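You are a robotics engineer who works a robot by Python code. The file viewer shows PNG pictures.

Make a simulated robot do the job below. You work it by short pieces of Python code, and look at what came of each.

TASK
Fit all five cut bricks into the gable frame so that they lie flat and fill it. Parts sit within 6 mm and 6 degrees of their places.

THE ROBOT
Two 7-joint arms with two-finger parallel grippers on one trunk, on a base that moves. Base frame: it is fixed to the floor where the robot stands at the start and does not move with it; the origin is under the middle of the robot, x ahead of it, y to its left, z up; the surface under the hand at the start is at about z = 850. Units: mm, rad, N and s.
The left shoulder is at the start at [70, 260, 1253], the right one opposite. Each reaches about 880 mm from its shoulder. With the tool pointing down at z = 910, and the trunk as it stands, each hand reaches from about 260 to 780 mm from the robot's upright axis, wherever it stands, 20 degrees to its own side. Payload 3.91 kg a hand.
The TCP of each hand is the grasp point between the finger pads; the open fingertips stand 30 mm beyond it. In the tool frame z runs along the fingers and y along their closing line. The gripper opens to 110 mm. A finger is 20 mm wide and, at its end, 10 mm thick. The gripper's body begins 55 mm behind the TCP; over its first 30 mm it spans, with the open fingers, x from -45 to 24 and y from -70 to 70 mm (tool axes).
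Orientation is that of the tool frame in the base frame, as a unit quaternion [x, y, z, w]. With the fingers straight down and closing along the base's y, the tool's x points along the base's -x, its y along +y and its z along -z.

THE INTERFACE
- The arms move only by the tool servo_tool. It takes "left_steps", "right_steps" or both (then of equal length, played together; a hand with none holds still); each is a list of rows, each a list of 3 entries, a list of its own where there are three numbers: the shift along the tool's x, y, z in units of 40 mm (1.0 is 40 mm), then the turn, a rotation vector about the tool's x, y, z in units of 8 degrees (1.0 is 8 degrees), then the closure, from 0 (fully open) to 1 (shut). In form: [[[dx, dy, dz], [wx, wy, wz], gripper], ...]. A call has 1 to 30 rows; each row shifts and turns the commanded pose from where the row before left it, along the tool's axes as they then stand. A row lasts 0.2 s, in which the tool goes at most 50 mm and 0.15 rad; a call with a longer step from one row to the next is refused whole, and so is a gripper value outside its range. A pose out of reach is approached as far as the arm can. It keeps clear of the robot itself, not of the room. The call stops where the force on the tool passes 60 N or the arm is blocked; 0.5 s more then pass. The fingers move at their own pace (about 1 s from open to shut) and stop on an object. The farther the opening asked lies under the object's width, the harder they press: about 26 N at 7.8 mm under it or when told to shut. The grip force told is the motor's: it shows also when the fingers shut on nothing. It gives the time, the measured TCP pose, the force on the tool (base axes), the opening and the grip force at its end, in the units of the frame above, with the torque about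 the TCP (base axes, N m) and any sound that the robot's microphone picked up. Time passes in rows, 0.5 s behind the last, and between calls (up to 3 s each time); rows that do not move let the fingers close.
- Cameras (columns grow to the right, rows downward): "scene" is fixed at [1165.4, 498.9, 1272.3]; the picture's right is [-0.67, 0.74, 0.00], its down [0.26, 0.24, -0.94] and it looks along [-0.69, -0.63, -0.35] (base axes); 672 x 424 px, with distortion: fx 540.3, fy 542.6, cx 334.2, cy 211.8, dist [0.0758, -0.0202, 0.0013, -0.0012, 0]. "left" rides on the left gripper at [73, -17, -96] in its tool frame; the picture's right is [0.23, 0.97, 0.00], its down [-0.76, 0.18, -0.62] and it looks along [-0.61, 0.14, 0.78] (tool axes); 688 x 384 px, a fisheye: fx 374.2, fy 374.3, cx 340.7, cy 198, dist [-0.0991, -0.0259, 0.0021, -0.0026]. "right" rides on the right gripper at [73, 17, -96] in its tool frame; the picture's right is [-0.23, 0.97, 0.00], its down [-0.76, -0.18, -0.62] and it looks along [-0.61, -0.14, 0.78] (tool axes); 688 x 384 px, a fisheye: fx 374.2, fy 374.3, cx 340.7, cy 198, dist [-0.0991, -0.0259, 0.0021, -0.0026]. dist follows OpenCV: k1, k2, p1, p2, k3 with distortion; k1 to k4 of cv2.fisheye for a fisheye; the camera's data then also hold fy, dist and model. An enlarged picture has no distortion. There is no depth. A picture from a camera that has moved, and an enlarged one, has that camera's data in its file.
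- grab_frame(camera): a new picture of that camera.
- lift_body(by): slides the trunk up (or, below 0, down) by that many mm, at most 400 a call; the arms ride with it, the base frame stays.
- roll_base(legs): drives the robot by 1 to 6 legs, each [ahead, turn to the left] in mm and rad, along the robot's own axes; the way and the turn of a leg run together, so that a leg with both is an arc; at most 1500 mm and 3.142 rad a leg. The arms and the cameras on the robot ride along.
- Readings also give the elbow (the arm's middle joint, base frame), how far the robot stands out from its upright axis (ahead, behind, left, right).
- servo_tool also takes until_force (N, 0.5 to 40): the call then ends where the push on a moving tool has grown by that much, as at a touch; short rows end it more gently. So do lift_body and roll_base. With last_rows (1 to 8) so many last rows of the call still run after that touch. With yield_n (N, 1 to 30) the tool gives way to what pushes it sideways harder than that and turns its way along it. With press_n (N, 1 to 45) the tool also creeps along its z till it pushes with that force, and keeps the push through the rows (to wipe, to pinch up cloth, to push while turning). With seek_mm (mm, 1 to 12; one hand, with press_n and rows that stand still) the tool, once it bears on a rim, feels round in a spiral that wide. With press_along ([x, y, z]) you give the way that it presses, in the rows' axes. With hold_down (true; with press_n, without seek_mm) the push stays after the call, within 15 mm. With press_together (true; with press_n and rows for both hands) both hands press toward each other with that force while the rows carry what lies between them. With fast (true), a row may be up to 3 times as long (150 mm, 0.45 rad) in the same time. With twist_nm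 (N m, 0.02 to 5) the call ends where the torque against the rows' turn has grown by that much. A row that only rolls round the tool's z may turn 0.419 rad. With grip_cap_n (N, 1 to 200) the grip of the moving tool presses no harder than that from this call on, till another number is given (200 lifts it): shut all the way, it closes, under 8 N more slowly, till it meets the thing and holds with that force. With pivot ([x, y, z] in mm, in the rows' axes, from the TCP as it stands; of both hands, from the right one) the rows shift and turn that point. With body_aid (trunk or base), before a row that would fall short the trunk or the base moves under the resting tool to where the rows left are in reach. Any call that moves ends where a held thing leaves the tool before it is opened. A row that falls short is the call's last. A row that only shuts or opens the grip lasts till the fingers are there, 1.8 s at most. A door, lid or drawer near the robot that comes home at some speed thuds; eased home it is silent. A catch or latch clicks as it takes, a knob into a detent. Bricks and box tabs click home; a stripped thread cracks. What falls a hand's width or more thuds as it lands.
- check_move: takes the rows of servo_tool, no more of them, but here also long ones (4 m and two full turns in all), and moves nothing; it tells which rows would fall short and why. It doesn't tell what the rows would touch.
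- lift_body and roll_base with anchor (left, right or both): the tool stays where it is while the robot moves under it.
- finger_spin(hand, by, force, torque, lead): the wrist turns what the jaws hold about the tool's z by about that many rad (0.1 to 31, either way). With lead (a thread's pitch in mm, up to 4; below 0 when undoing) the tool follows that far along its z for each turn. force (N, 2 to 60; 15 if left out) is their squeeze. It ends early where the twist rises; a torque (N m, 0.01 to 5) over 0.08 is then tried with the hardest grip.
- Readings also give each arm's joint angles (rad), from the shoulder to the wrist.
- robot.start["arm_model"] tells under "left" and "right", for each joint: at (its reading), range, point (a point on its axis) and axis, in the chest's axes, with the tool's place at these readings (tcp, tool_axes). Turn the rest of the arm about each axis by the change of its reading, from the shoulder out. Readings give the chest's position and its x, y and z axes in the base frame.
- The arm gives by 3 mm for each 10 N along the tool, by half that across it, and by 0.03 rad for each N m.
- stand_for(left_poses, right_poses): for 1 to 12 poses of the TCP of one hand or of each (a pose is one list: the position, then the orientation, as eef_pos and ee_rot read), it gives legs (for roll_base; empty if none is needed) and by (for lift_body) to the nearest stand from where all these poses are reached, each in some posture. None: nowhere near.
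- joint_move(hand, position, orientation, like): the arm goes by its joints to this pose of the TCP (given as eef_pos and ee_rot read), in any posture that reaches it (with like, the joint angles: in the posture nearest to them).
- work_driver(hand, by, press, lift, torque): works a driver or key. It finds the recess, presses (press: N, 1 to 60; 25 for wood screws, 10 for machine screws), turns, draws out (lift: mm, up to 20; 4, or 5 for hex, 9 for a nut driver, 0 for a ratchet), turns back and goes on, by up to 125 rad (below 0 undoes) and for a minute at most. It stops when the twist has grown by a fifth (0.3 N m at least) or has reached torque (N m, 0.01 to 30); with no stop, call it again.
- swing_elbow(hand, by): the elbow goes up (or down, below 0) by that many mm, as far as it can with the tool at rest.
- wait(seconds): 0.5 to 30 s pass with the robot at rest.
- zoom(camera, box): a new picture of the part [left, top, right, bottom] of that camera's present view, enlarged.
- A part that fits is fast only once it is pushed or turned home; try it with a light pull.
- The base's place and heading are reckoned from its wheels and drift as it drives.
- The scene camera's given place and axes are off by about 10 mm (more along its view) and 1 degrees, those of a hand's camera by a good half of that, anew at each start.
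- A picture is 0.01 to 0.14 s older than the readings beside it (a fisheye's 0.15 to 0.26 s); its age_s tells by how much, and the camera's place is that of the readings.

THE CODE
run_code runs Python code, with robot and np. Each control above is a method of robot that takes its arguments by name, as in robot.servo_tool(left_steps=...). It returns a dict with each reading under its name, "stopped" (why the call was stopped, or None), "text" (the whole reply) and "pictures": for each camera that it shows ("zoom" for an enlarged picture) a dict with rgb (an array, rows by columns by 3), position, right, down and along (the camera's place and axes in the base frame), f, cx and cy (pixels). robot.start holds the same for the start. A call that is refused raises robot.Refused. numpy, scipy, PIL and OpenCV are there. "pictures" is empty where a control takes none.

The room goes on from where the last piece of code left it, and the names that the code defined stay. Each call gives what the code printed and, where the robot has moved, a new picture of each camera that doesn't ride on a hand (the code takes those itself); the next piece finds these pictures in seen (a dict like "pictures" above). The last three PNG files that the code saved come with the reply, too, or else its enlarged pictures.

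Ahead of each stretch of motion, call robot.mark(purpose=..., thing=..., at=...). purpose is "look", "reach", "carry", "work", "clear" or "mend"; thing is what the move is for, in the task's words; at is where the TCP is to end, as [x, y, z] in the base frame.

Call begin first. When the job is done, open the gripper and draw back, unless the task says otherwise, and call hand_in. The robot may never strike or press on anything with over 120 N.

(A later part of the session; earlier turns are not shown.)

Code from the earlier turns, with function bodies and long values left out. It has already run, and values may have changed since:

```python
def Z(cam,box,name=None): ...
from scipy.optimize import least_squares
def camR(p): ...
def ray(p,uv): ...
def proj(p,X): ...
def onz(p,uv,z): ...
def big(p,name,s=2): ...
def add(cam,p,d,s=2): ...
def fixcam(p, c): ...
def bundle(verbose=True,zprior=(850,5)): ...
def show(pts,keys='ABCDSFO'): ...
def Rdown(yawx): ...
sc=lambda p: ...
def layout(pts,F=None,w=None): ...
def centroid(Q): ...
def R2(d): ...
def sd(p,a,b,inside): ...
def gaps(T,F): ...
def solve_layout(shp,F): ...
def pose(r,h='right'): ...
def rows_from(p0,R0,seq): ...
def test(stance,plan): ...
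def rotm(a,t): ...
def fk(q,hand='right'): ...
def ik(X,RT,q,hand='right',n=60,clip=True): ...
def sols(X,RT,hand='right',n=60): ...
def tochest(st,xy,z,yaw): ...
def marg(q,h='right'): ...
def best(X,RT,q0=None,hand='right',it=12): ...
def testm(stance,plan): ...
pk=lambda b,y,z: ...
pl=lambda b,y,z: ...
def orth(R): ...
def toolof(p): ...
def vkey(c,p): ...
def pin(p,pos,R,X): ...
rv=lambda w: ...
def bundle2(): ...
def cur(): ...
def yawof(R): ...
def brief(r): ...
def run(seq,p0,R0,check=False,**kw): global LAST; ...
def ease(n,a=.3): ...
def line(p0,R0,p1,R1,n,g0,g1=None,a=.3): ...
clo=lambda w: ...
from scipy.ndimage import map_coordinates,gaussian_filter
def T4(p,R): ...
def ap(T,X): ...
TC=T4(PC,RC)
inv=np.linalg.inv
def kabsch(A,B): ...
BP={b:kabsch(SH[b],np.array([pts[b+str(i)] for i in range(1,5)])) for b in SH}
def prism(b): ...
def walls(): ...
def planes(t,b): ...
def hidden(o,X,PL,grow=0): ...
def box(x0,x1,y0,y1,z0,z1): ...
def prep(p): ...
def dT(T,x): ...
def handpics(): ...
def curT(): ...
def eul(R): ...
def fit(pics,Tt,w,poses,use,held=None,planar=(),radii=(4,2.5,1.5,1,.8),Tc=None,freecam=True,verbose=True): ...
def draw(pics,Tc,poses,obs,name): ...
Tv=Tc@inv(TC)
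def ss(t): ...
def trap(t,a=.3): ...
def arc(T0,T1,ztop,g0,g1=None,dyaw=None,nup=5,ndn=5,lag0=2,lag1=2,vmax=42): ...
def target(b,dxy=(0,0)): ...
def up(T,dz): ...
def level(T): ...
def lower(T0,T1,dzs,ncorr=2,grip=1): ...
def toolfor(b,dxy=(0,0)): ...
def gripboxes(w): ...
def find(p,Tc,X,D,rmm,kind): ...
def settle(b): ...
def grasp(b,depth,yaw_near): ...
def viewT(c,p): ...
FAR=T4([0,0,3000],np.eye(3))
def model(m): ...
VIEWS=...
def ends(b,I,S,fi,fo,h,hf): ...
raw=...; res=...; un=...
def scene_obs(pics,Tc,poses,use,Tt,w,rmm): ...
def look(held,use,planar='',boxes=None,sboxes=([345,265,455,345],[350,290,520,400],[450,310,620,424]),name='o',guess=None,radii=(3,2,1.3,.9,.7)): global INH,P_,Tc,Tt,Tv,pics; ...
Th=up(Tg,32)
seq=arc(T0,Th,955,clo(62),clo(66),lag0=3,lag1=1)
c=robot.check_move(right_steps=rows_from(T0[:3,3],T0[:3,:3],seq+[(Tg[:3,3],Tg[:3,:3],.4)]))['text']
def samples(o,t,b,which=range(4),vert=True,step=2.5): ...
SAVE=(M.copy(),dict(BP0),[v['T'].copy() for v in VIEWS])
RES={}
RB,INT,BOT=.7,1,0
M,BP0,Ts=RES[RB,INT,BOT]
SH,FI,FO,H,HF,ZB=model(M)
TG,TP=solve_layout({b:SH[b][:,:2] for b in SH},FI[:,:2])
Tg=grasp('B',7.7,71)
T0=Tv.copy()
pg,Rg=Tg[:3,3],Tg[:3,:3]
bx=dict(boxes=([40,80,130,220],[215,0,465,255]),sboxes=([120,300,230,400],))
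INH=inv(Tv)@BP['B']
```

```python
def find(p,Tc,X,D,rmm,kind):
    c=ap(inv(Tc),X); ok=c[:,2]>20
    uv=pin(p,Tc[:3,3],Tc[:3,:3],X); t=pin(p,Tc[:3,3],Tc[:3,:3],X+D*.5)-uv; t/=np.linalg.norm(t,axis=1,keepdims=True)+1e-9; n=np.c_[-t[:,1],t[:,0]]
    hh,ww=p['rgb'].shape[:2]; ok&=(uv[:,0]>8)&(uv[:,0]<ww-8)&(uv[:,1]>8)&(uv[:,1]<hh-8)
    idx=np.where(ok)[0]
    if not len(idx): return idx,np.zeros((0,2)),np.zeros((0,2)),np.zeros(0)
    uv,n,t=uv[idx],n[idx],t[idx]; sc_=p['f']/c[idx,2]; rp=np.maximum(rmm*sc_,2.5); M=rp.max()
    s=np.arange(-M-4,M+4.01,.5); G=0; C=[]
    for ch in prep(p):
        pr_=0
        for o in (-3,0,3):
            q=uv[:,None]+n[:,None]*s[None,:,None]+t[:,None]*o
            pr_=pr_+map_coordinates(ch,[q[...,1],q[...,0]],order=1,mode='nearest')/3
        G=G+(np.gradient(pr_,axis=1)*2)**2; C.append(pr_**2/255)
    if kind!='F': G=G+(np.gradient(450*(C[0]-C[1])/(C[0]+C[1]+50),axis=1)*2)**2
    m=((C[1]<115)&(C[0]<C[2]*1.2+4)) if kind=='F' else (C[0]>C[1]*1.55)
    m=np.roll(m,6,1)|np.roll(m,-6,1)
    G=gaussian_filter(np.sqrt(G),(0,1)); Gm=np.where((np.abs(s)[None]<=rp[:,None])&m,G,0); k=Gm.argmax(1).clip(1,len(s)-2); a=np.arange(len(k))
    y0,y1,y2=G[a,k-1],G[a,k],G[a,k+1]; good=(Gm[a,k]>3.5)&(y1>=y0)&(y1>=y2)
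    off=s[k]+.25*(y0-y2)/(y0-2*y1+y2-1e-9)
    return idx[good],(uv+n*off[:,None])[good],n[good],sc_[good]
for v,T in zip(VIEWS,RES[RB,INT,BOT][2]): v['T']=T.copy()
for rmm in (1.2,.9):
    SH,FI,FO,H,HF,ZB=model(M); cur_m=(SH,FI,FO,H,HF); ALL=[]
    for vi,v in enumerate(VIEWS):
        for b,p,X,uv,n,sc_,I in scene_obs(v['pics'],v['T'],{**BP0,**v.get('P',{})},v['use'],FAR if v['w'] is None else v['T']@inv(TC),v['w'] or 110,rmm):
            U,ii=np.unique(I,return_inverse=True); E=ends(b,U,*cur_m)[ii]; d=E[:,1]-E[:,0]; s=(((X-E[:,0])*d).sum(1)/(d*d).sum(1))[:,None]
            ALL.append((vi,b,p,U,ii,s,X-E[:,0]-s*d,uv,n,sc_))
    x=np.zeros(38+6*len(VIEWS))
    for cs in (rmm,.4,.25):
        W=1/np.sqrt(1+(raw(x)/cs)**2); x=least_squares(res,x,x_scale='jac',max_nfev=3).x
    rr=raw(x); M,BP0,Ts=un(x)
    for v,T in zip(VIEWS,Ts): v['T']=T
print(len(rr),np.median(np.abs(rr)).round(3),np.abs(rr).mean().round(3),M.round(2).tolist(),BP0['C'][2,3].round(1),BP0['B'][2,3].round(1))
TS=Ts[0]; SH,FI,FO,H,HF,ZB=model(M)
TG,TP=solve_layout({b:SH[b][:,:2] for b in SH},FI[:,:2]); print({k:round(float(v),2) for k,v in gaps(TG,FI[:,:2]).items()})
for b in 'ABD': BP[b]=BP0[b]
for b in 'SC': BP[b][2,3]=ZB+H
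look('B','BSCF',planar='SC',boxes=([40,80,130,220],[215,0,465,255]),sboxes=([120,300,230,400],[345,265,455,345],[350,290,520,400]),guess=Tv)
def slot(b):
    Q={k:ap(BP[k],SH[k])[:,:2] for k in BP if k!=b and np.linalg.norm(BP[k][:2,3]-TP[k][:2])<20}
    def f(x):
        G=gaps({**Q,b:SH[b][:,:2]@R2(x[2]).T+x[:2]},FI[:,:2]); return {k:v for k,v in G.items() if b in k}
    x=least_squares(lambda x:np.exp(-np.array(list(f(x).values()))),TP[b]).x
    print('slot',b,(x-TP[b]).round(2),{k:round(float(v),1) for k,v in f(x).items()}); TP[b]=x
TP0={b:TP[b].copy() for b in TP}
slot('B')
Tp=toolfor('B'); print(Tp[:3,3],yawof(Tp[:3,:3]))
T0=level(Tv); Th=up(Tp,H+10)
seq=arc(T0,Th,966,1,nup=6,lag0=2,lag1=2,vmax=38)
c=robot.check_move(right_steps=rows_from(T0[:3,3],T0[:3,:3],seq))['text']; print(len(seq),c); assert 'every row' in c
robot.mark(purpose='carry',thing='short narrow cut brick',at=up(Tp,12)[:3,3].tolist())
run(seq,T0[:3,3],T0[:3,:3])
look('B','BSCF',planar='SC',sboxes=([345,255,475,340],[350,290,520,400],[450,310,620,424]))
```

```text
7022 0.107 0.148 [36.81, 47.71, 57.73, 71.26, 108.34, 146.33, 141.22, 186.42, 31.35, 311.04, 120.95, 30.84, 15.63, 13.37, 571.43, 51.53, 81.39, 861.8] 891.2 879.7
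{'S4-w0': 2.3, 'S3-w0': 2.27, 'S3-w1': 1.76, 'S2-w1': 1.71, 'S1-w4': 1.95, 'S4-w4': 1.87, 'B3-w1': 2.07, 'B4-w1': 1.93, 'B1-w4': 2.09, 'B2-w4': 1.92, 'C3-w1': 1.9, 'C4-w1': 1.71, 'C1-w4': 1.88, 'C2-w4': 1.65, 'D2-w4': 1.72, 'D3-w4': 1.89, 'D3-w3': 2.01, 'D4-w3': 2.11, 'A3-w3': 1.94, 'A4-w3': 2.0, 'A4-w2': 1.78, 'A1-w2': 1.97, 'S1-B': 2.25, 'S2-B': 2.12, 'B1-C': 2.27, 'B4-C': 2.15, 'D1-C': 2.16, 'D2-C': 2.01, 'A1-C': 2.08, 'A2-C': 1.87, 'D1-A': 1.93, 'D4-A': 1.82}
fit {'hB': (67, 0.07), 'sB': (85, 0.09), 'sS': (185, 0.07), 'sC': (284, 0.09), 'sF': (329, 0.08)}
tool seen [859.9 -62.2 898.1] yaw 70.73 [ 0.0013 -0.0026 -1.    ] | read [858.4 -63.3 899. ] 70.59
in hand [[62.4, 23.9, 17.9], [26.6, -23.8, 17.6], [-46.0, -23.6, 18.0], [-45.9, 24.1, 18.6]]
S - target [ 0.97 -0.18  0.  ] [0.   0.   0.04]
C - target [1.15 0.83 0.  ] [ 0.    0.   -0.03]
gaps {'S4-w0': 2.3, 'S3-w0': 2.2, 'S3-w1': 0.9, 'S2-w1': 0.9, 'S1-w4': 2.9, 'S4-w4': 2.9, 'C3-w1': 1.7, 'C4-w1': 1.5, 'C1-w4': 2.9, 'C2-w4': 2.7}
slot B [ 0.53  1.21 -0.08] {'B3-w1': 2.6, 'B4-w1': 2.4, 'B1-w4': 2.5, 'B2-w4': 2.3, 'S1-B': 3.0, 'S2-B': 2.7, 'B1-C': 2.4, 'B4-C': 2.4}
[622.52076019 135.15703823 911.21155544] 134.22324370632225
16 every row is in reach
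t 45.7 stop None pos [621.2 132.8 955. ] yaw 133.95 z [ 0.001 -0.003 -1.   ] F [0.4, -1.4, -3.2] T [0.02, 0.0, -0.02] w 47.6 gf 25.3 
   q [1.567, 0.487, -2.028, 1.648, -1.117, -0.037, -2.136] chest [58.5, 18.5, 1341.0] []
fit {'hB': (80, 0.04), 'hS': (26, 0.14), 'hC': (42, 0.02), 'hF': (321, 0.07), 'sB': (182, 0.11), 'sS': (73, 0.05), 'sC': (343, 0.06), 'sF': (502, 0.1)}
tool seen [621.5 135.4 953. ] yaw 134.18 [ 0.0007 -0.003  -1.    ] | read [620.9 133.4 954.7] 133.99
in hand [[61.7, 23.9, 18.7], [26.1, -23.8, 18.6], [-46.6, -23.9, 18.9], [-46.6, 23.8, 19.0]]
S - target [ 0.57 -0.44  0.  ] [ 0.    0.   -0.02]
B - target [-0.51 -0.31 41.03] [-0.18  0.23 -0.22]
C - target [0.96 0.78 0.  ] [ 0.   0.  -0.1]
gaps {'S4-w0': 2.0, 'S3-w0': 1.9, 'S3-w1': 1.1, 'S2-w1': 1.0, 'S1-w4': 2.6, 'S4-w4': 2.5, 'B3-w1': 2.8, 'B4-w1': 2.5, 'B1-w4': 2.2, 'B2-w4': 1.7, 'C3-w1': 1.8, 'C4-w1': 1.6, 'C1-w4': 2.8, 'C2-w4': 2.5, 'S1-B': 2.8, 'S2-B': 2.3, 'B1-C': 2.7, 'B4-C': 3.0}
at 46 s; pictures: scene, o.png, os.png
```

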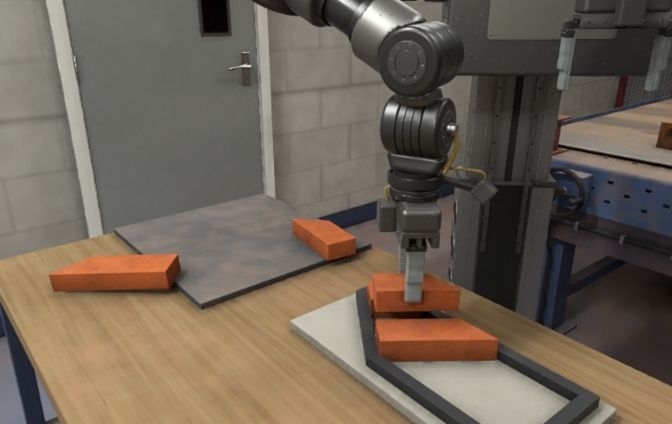

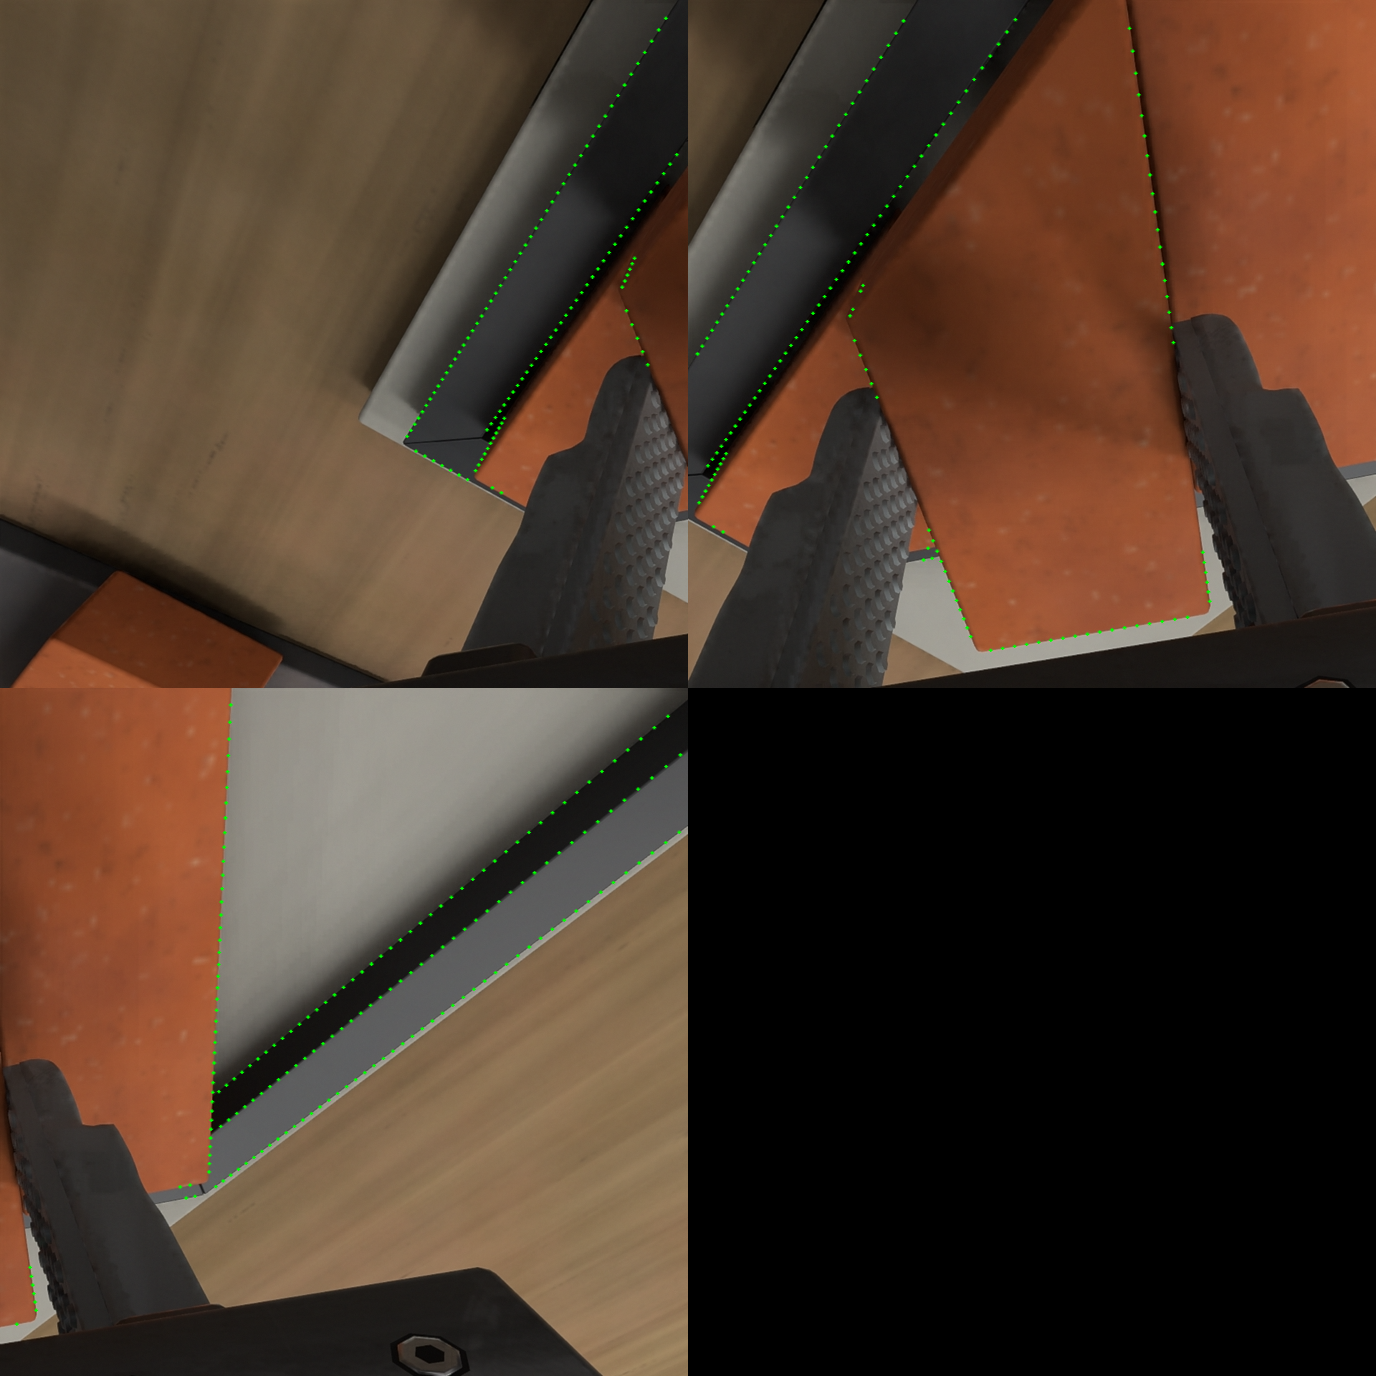

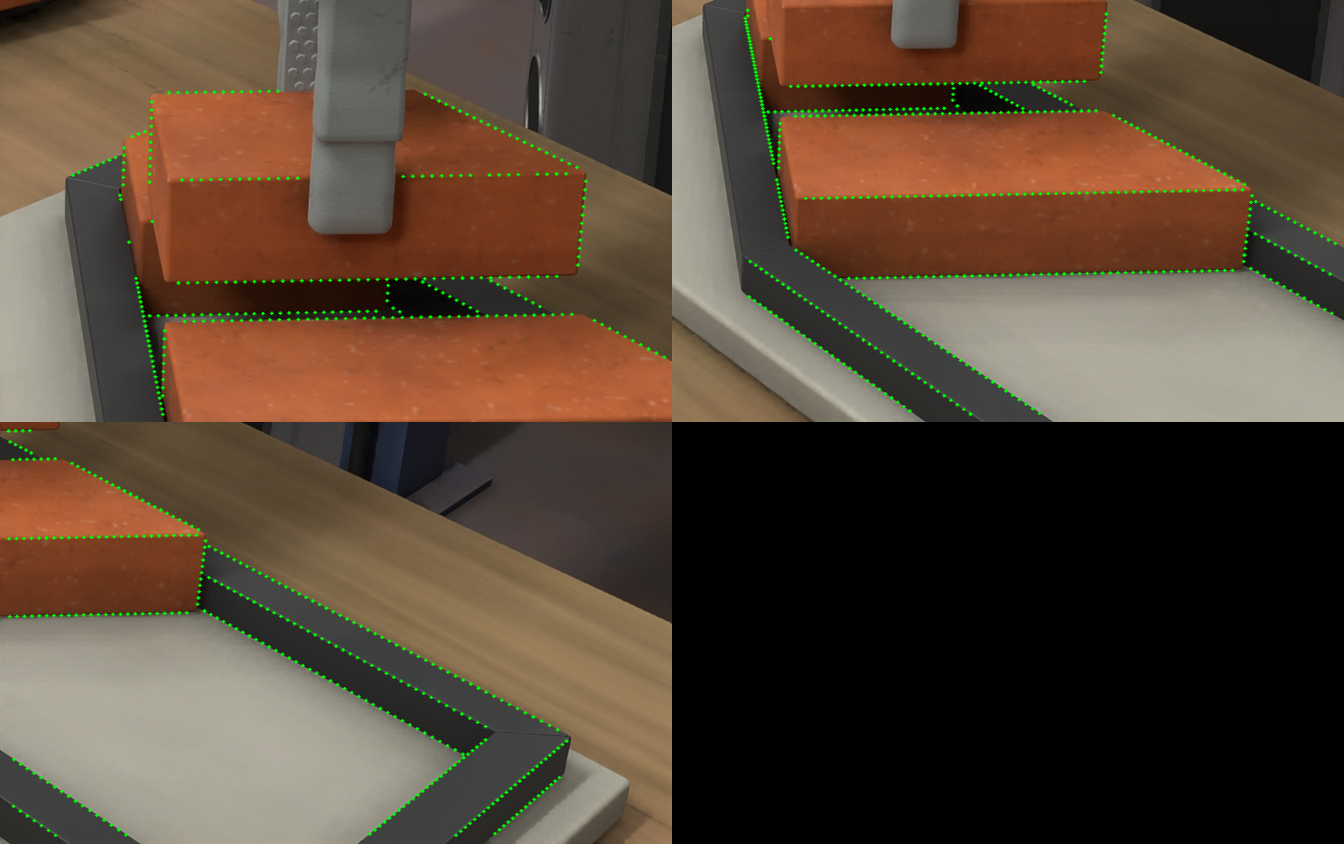

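```python
Tp=toolfor('B',(-.2,0)); print(Tp[:3,3],yawof(Tp[:3,:3]))
run(lower(Tv,Tp,[4,4,4,5,5,3,2,1,1]),Tv[:3,3],Tv[:3,:3],until_force=3)
look('B','BSCF',planar='SC',guess=up(Tp,12),sboxes=([345,255,475,340],[350,290,520,400],[450,310,620,424]))
big(Z('scene',[360,275,470,345]),'s')
```

```text
[621.85699657 135.61288449 911.94662526] 134.40015163087517
t 47.8 stop None pos [621.1 134.  925.9] yaw 134.46 z [ 0.001 -0.003 -1.   ] F [-0.1, -0.6, -3.4] T [0.02, -0.03, -0.01] w 47.6 gf 25.8 
   q [1.515, 0.471, -2.044, 1.595, -1.077, -0.063, -2.178] chest [58.5, 18.4, 1341.0] []
fit {'hB': (73, 0.1), 'hS': (18, 0.09), 'hC': (42, 0.02), 'hF': (287, 0.08), 'sB': (145, 0.16), 'sS': (33, 0.08), 'sC': (316, 0.05), 'sF': (450, 0.1)}
tool seen [622.  135.9 925.8] yaw 134.63 [-0.0003 -0.0039 -1.    ] | read [621.6 134.  926.1] 134.48
in hand [[61.2, 24.0, 19.0], [25.5, -23.6, 18.9], [-47.2, -23.6, 19.3], [-47.1, 24.1, 19.6]]
S - target [ 0.79 -0.97  0.  ] [ 0.   0.  -0.4]
B - target [ 0.55 -0.   13.41] [-0.25  0.47  0.33]
C - target [0.98 0.86 0.  ] [ 0.    0.   -0.11]
gaps {'S4-w0': 1.6, 'S3-w0': 1.4, 'S3-w1': 0.7, 'S2-w1': 0.3, 'S1-w4': 3.2, 'S4-w4': 2.6, 'B3-w1': 2.1, 'B4-w1': 2.2, 'B1-w4': 2.5, 'B2-w4': 2.6, 'C3-w1': 1.9, 'C4-w1': 1.6, 'C1-w4': 2.8, 'C2-w4': 2.5, 'S1-B': 3.3, 'S2-B': 4.0, 'B1-C': 2.5, 'B4-C': 1.7}
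at 48 s; pictures: scene, o.png, os.png, s.png
```

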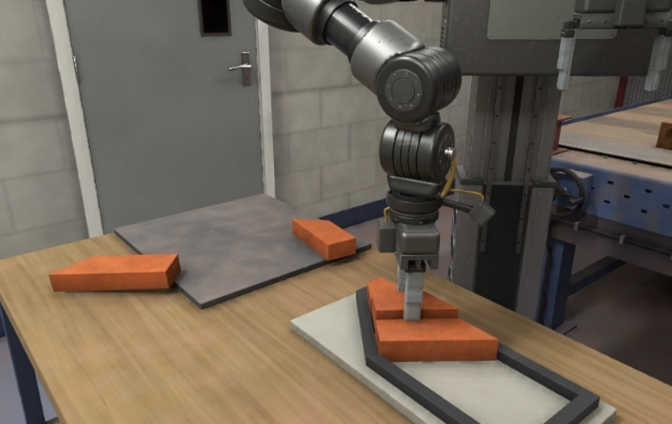

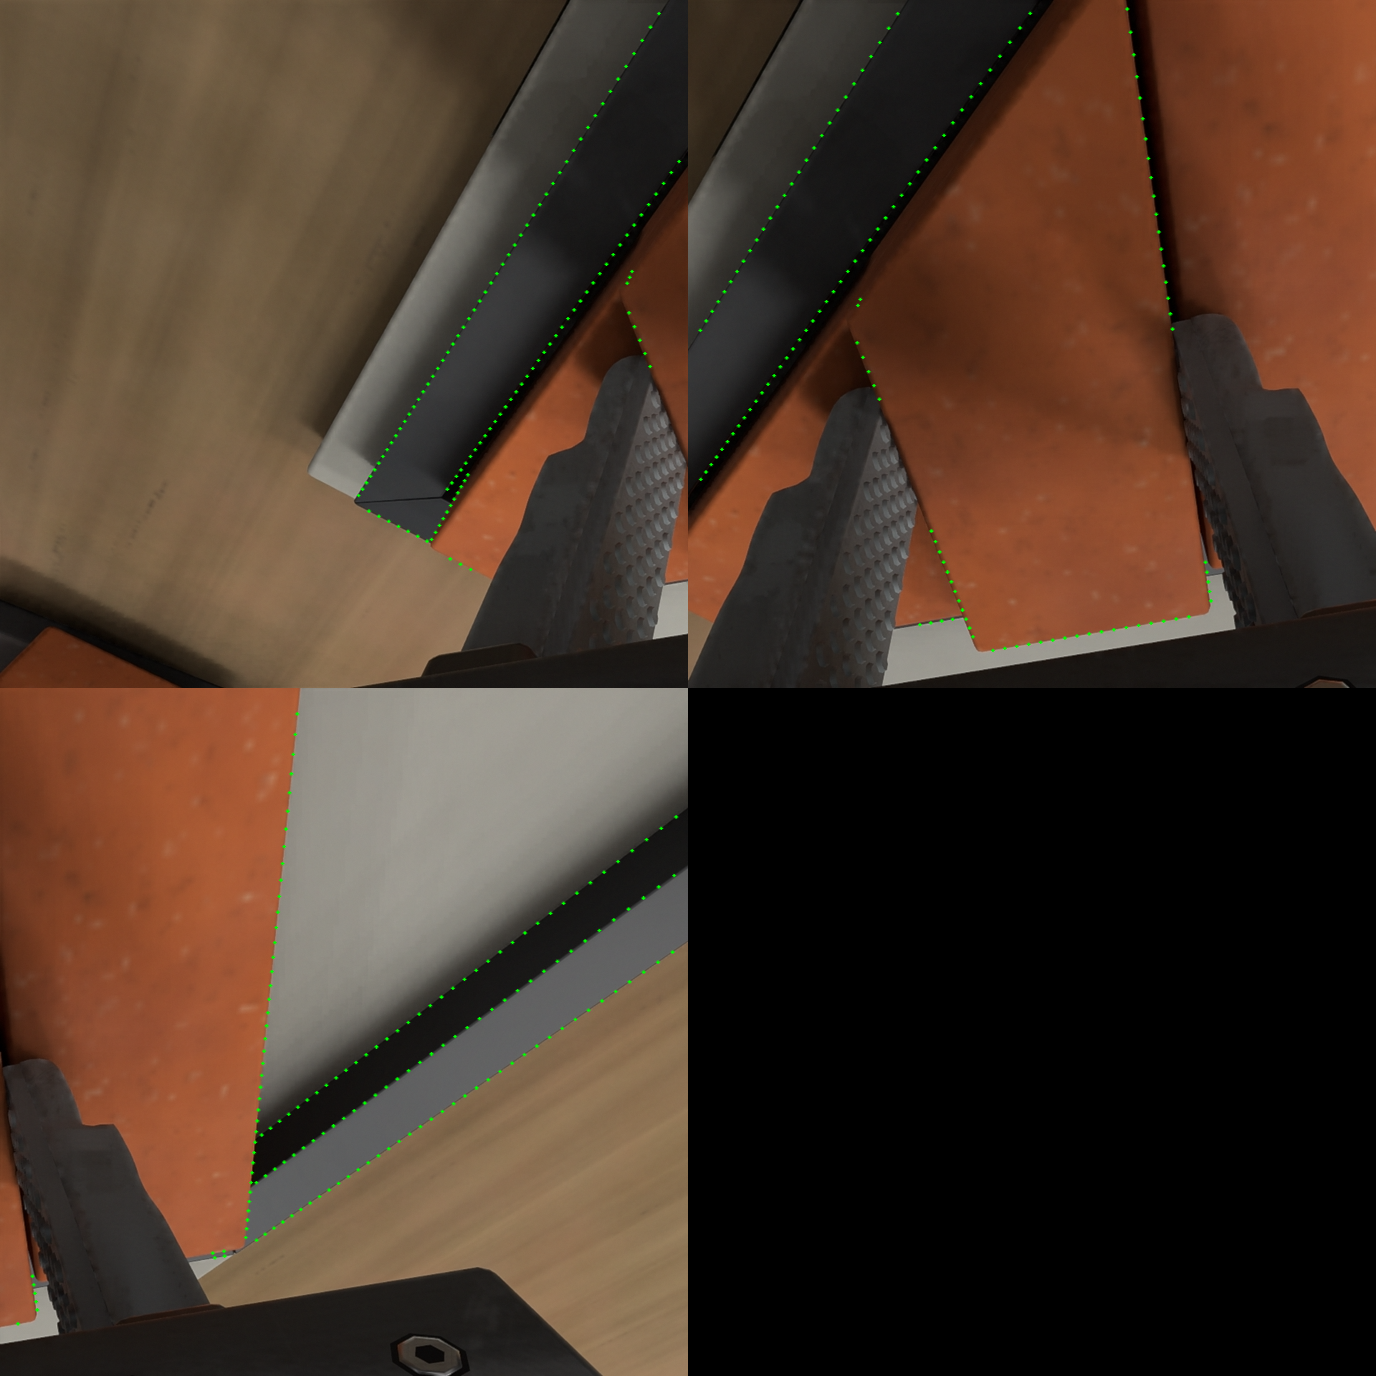

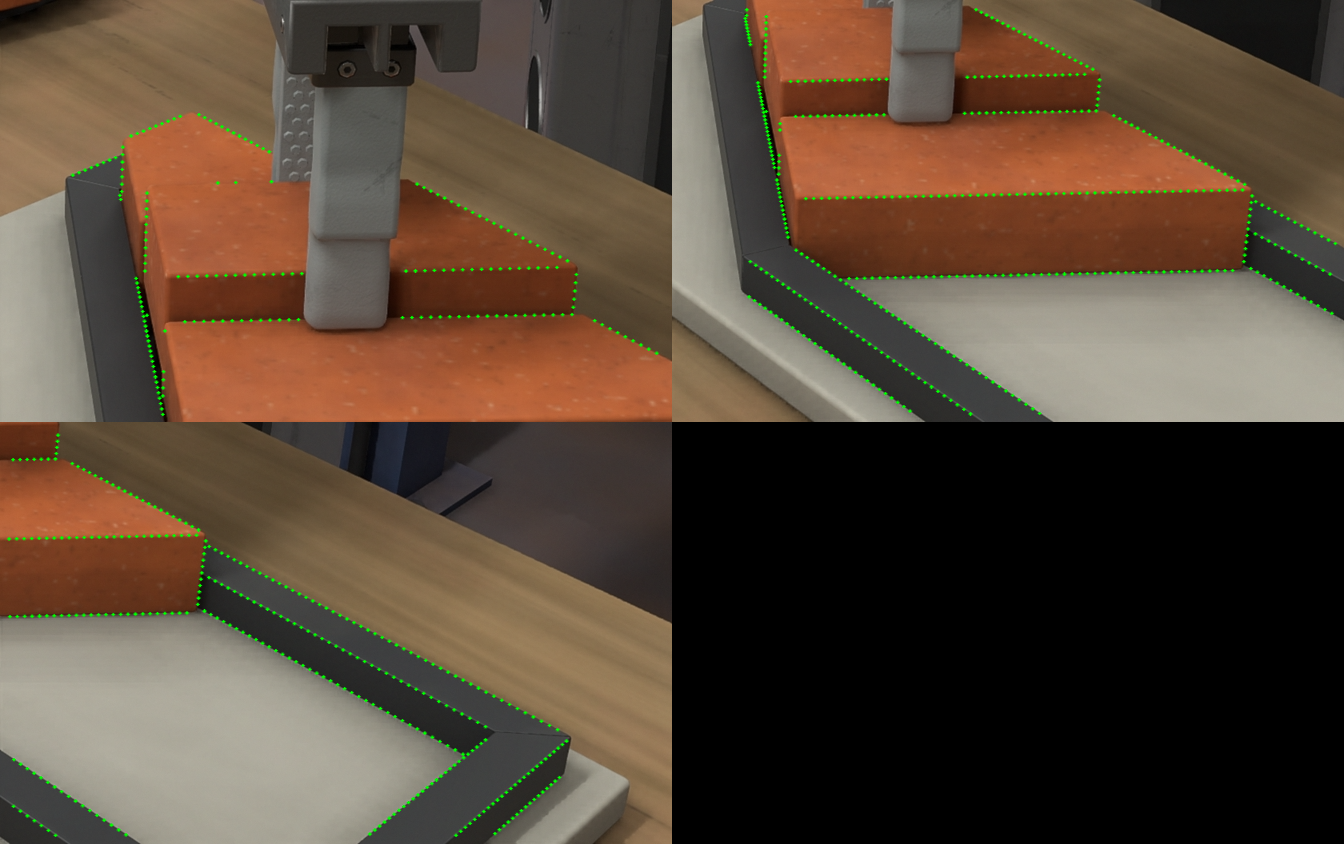

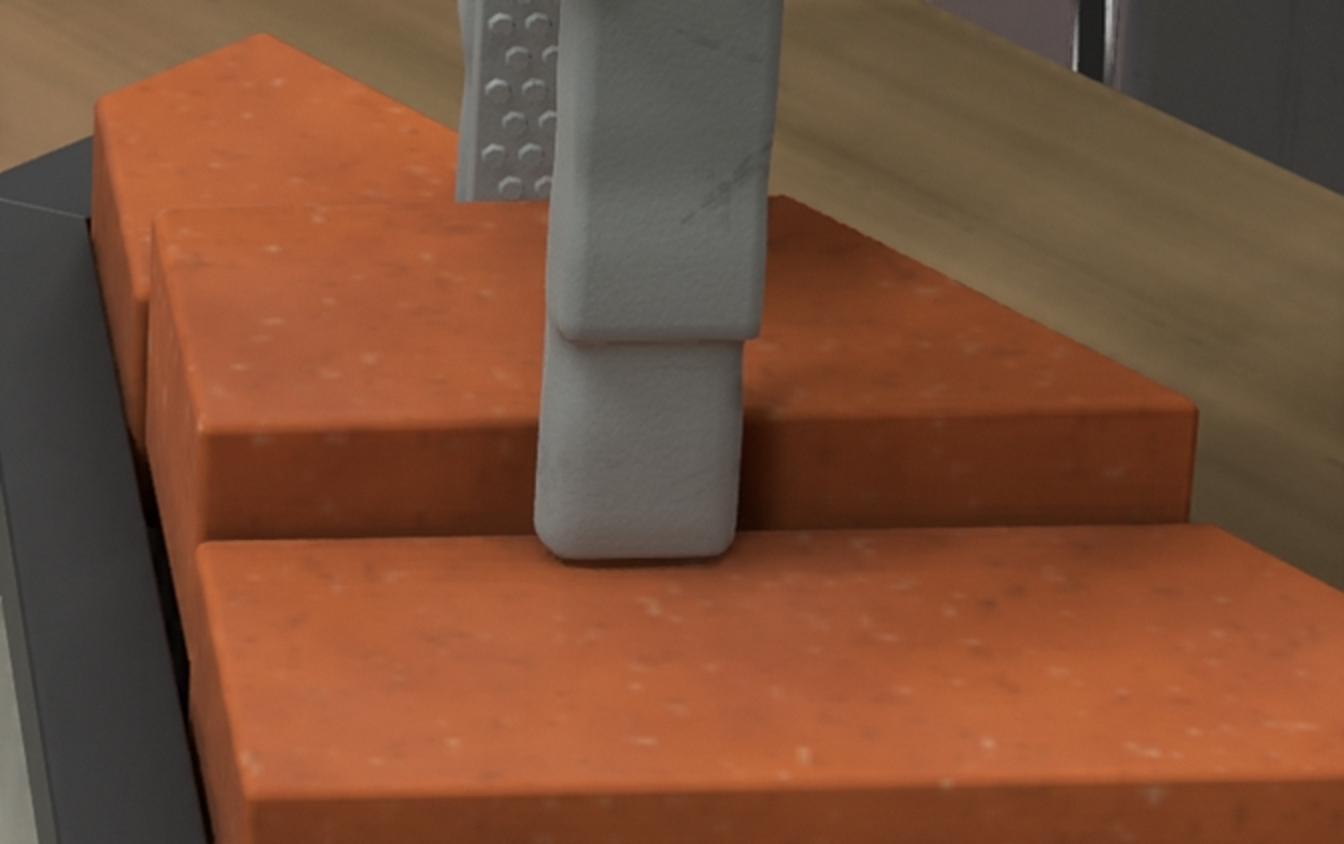

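```python
T0=Tv.copy(); T1=up(T0,-1.4)
run([(T1[:3,3],T1[:3,:3],1),(T1[:3,3],T1[:3,:3],1),(T1[:3,3],T1[:3,:3],clo(56))],T0[:3,3],T0[:3,:3])
settle('B')
look(None,'BSCF',planar='SBC',guess=T1,sboxes=([345,255,475,340],[350,290,520,400],[450,310,620,424]))
big(Z('scene',[350,270,510,370]),'s')
```

```text
t 48.7 stop None pos [621.4 134.  925.6] yaw 134.46 z [ 0.  0. -1.] F [-1.1, -1.6, 2.8] T [0.06, -0.04, -0.01] w 55.4 gf 0.1 
   q [1.513, 0.473, -2.044, 1.592, -1.073, -0.061, -2.182] chest [58.1, 18.2, 1341.1] ['left_mean force: [-0.04, -0.29, -0.09]', 'right_mean force: [0.0, -0.45, 1.83]']
fit {'hB': (77, 0.06), 'hS': (53, 0.22), 'hC': (62, 0.07), 'hF': (285, 0.08), 'sB': (155, 0.05), 'sS': (33, 0.38), 'sC': (314, 0.06), 'sF': (458, 0.1)}
tool seen [621.7 135.2 924.6] yaw 134.60 [-0.001  -0.0014 -1.    ] | read [622.  133.6 925.5] 134.46
S - target [ 1.48 -0.29  0.  ] [ 0.    0.   -0.49]
B - target [-0.75  0.32  0.  ] [0.   0.   0.16]
C - target [1.39 1.32 0.  ] [ 0.    0.   -0.05]
gaps {'S4-w0': 2.4, 'S3-w0': 2.1, 'S3-w1': 0.7, 'S2-w1': 0.3, 'S1-w4': 3.9, 'S4-w4': 3.1, 'B3-w1': 3.3, 'B4-w1': 3.2, 'B1-w4': 1.6, 'B2-w4': 1.5, 'C3-w1': 1.9, 'C4-w1': 1.7, 'C1-w4': 3.1, 'C2-w4': 2.8, 'S1-B': 1.9, 'S2-B': 2.5, 'B1-C': 3.4, 'B4-C': 3.0}
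at 49 s; pictures: scene, o.png, os.png, s.png
```

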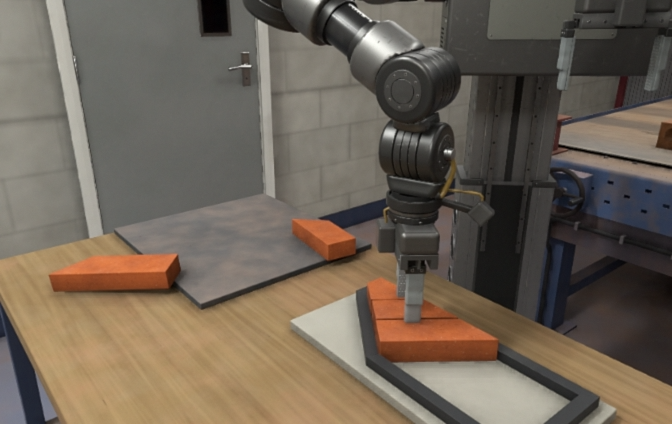

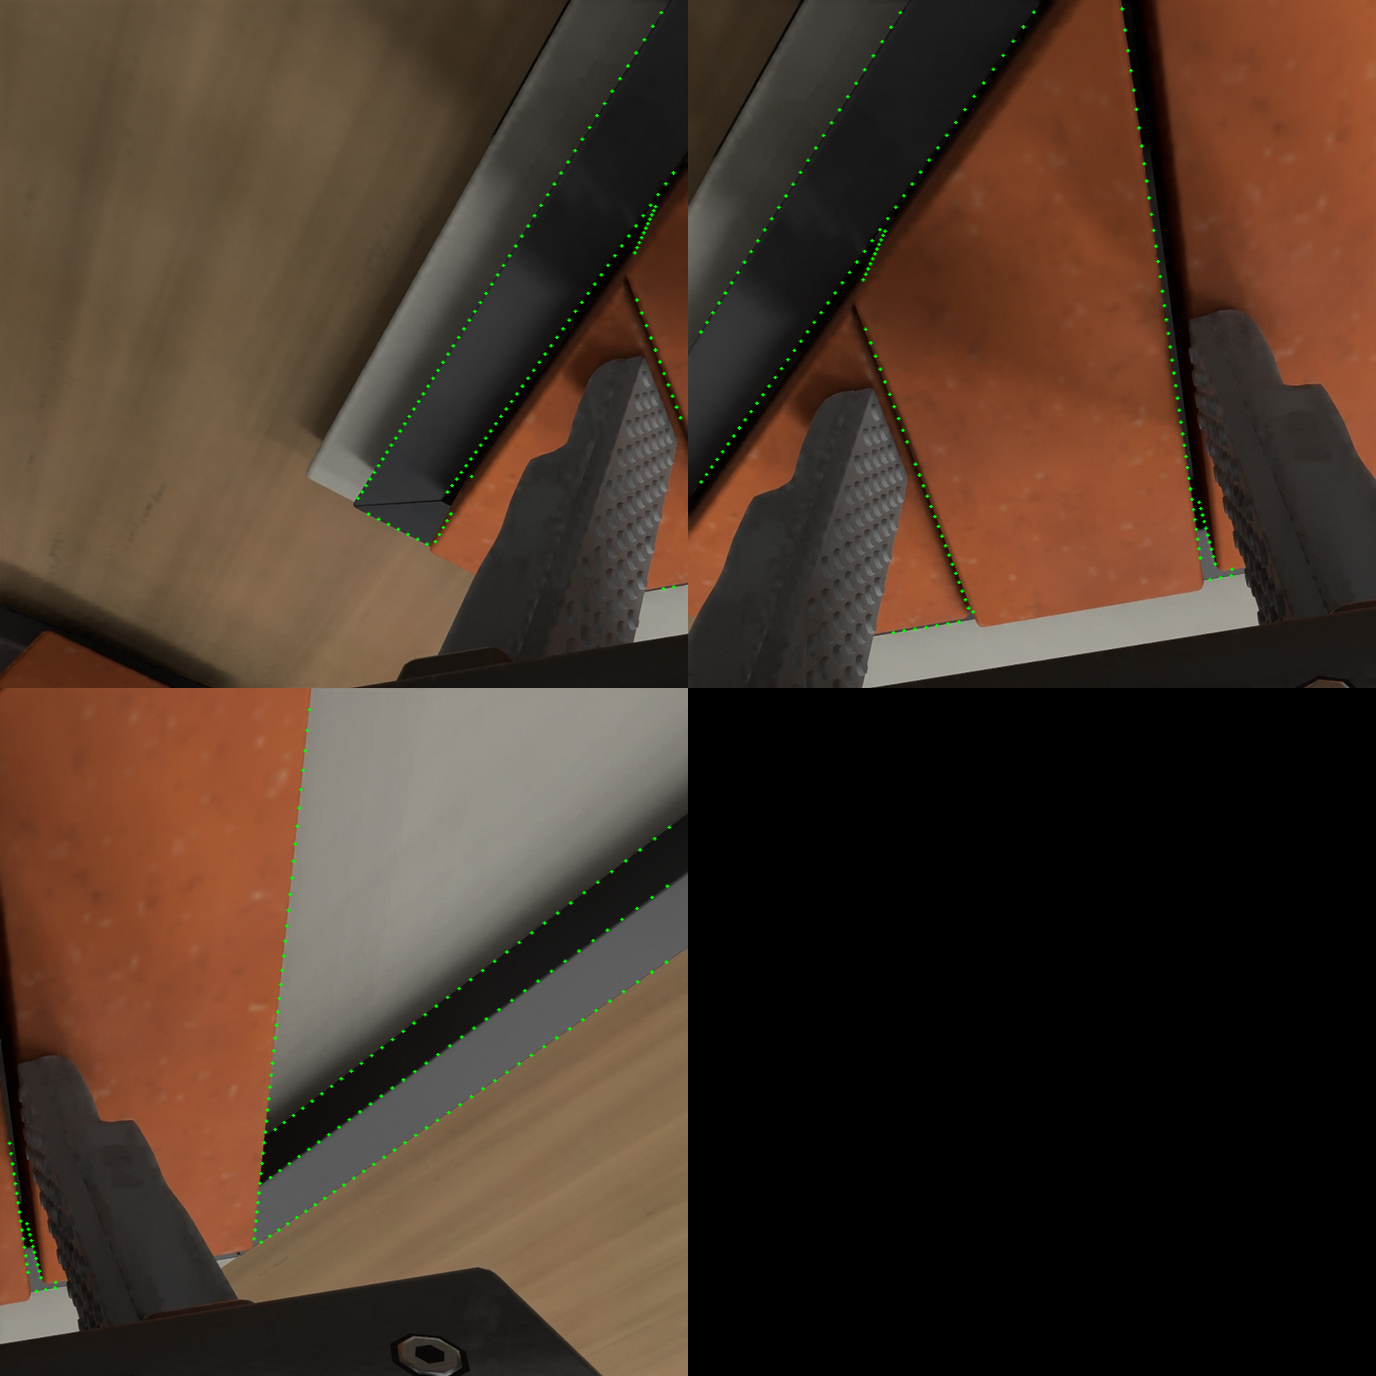

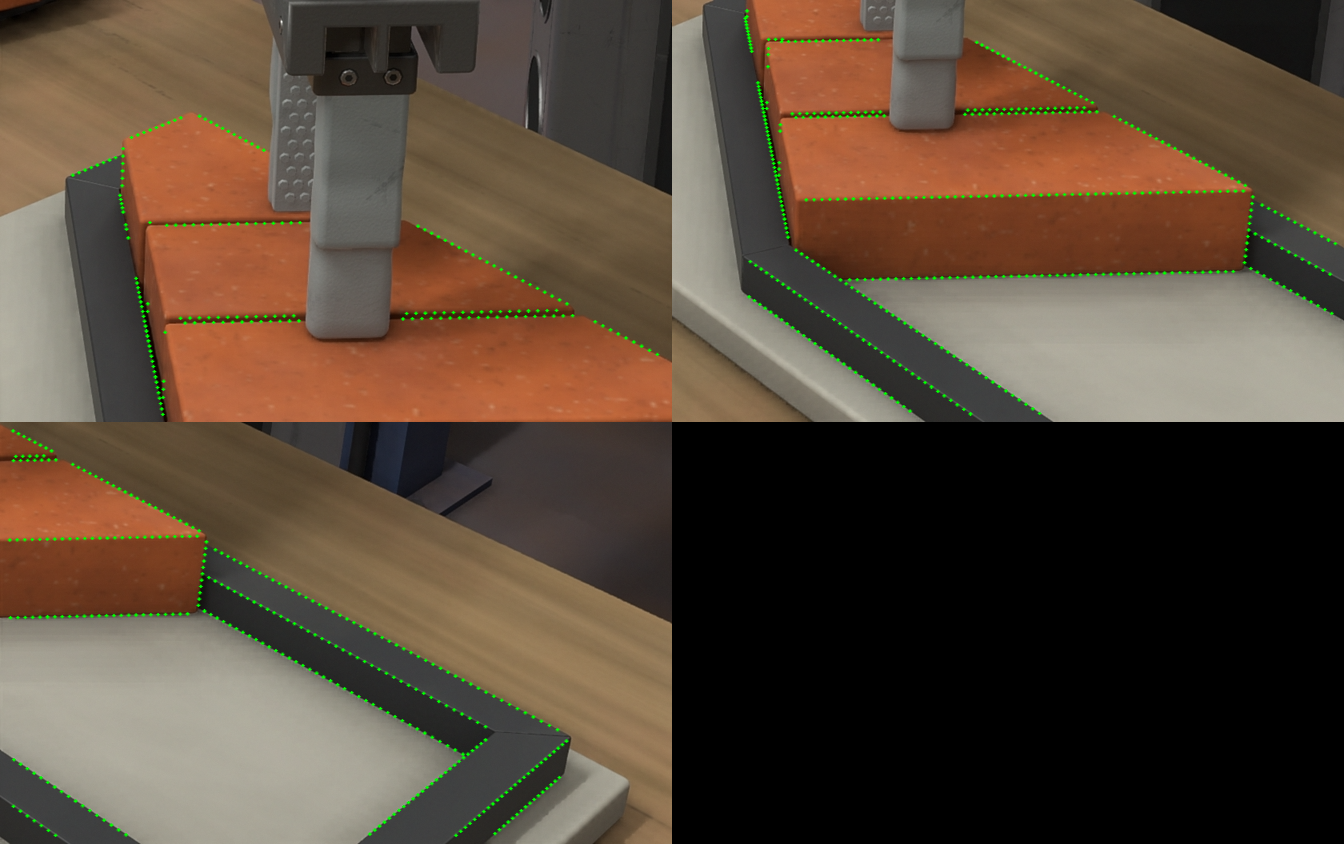

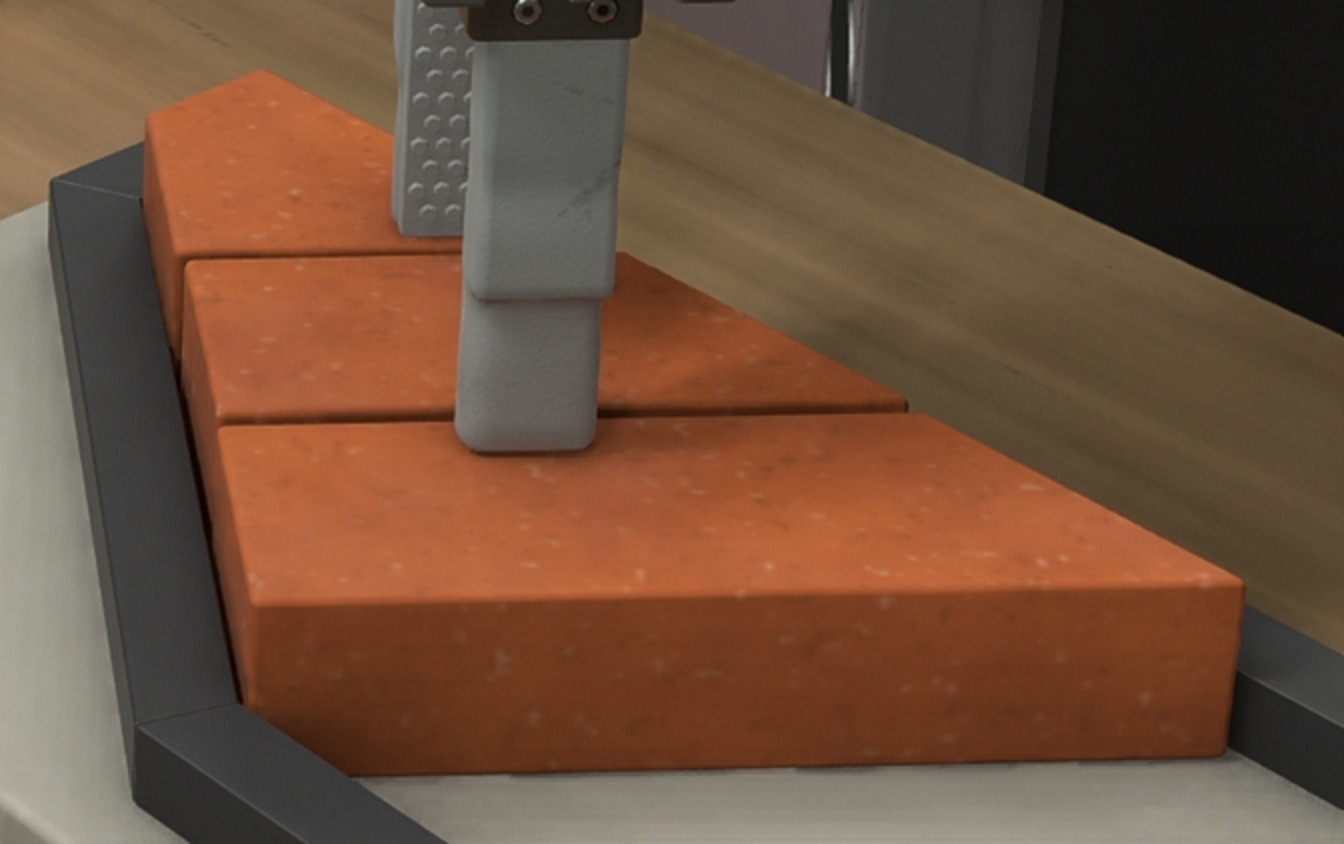

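```python
T0=Tv.copy(); Tg=grasp('A',13.5,308); print(Tg[:3,3],yawof(Tg[:3,:3]),Tg[:3,2])
Th=Tg@T4([0,0,-42],np.eye(3))
seq=arc(T0,Th,958,clo(56),clo(78),dyaw=-186,lag0=2,lag1=1,nup=4)
c=robot.check_move(right_steps=rows_from(T0[:3,3],T0[:3,:3],seq+[(Tg[:3,3],Tg[:3,:3],.4)]))['text']; print(len(seq),c); assert 'every row' in c
robot.mark(purpose='reach',thing='largest cut brick',at=Tg[:3,3].tolist())
run(seq,T0[:3,3],T0[:3,:3])
bx=dict(boxes=([215,0,465,255],[250,150,450,260]),sboxes=([40,235,200,310],[345,255,475,340],[350,290,520,400]))
look(None,'ASBCF',planar='SBC',guess=Th,radii=(5,3,2,1.3,.9),**bx)
print(ap(inv(Tv)@BP['A'],SH['A']).round(1))
```

```text
[ 808.72734781 -295.69252965  903.08273575] 308.0927057658613 [-0.07925109  0.01083017 -0.99679585]
29 every row is in reach
t 54.8 stop None pos [ 810.2 -299.9  944. ] yaw 308.07 z [-0.075  0.014 -0.997] F [0.8, 1.1, 0.6] T [0.0, -0.01, 0.04] w 78.6 gf 0.1 
   q [1.365, 1.131, -1.862, 0.843, -1.213, 0.283, -0.284] chest [58.3, 18.6, 1341.5] []
fit {'hA': (220, 0.03), 'sA': (276, 0.13), 'sS': (108, 0.08), 'sB': (196, 0.1), 'sC': (244, 0.03), 'sF': (243, 0.1)}
tool seen [ 811.6 -297.5  942.8] yaw 308.17 [-0.076   0.0111 -0.997 ] | read [ 810.  -298.7  943.6] 308.09
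S - target [ 0.83 -0.73  0.  ] [0.   0.   0.22]
B - target [-0.31 -0.27  0.  ] [0.   0.   0.54]
C - target [1.38 1.36 0.  ] [0.   0.   0.02]
gaps {'S4-w0': 1.6, 'S3-w0': 1.7, 'S3-w1': 0.6, 'S2-w1': 0.7, 'S1-w4': 2.7, 'S4-w4': 2.9, 'B3-w1': 2.4, 'B4-w1': 2.6, 'B1-w4': 1.7, 'B2-w4': 2.0, 'C3-w1': 1.9, 'C4-w1': 1.7, 'C1-w4': 3.0, 'C2-w4': 2.8, 'S1-B': 3.0, 'S2-B': 3.1, 'B1-C': 3.9, 'B4-C': 2.9}
[[102.5 -29.7  56.6]
 [ 59.3  28.   56.3]
 [-83.9  27.8  56.1]
 [-83.9 -29.9  56.2]]
at 55 s; pictures: scene, o.png, os.png
```

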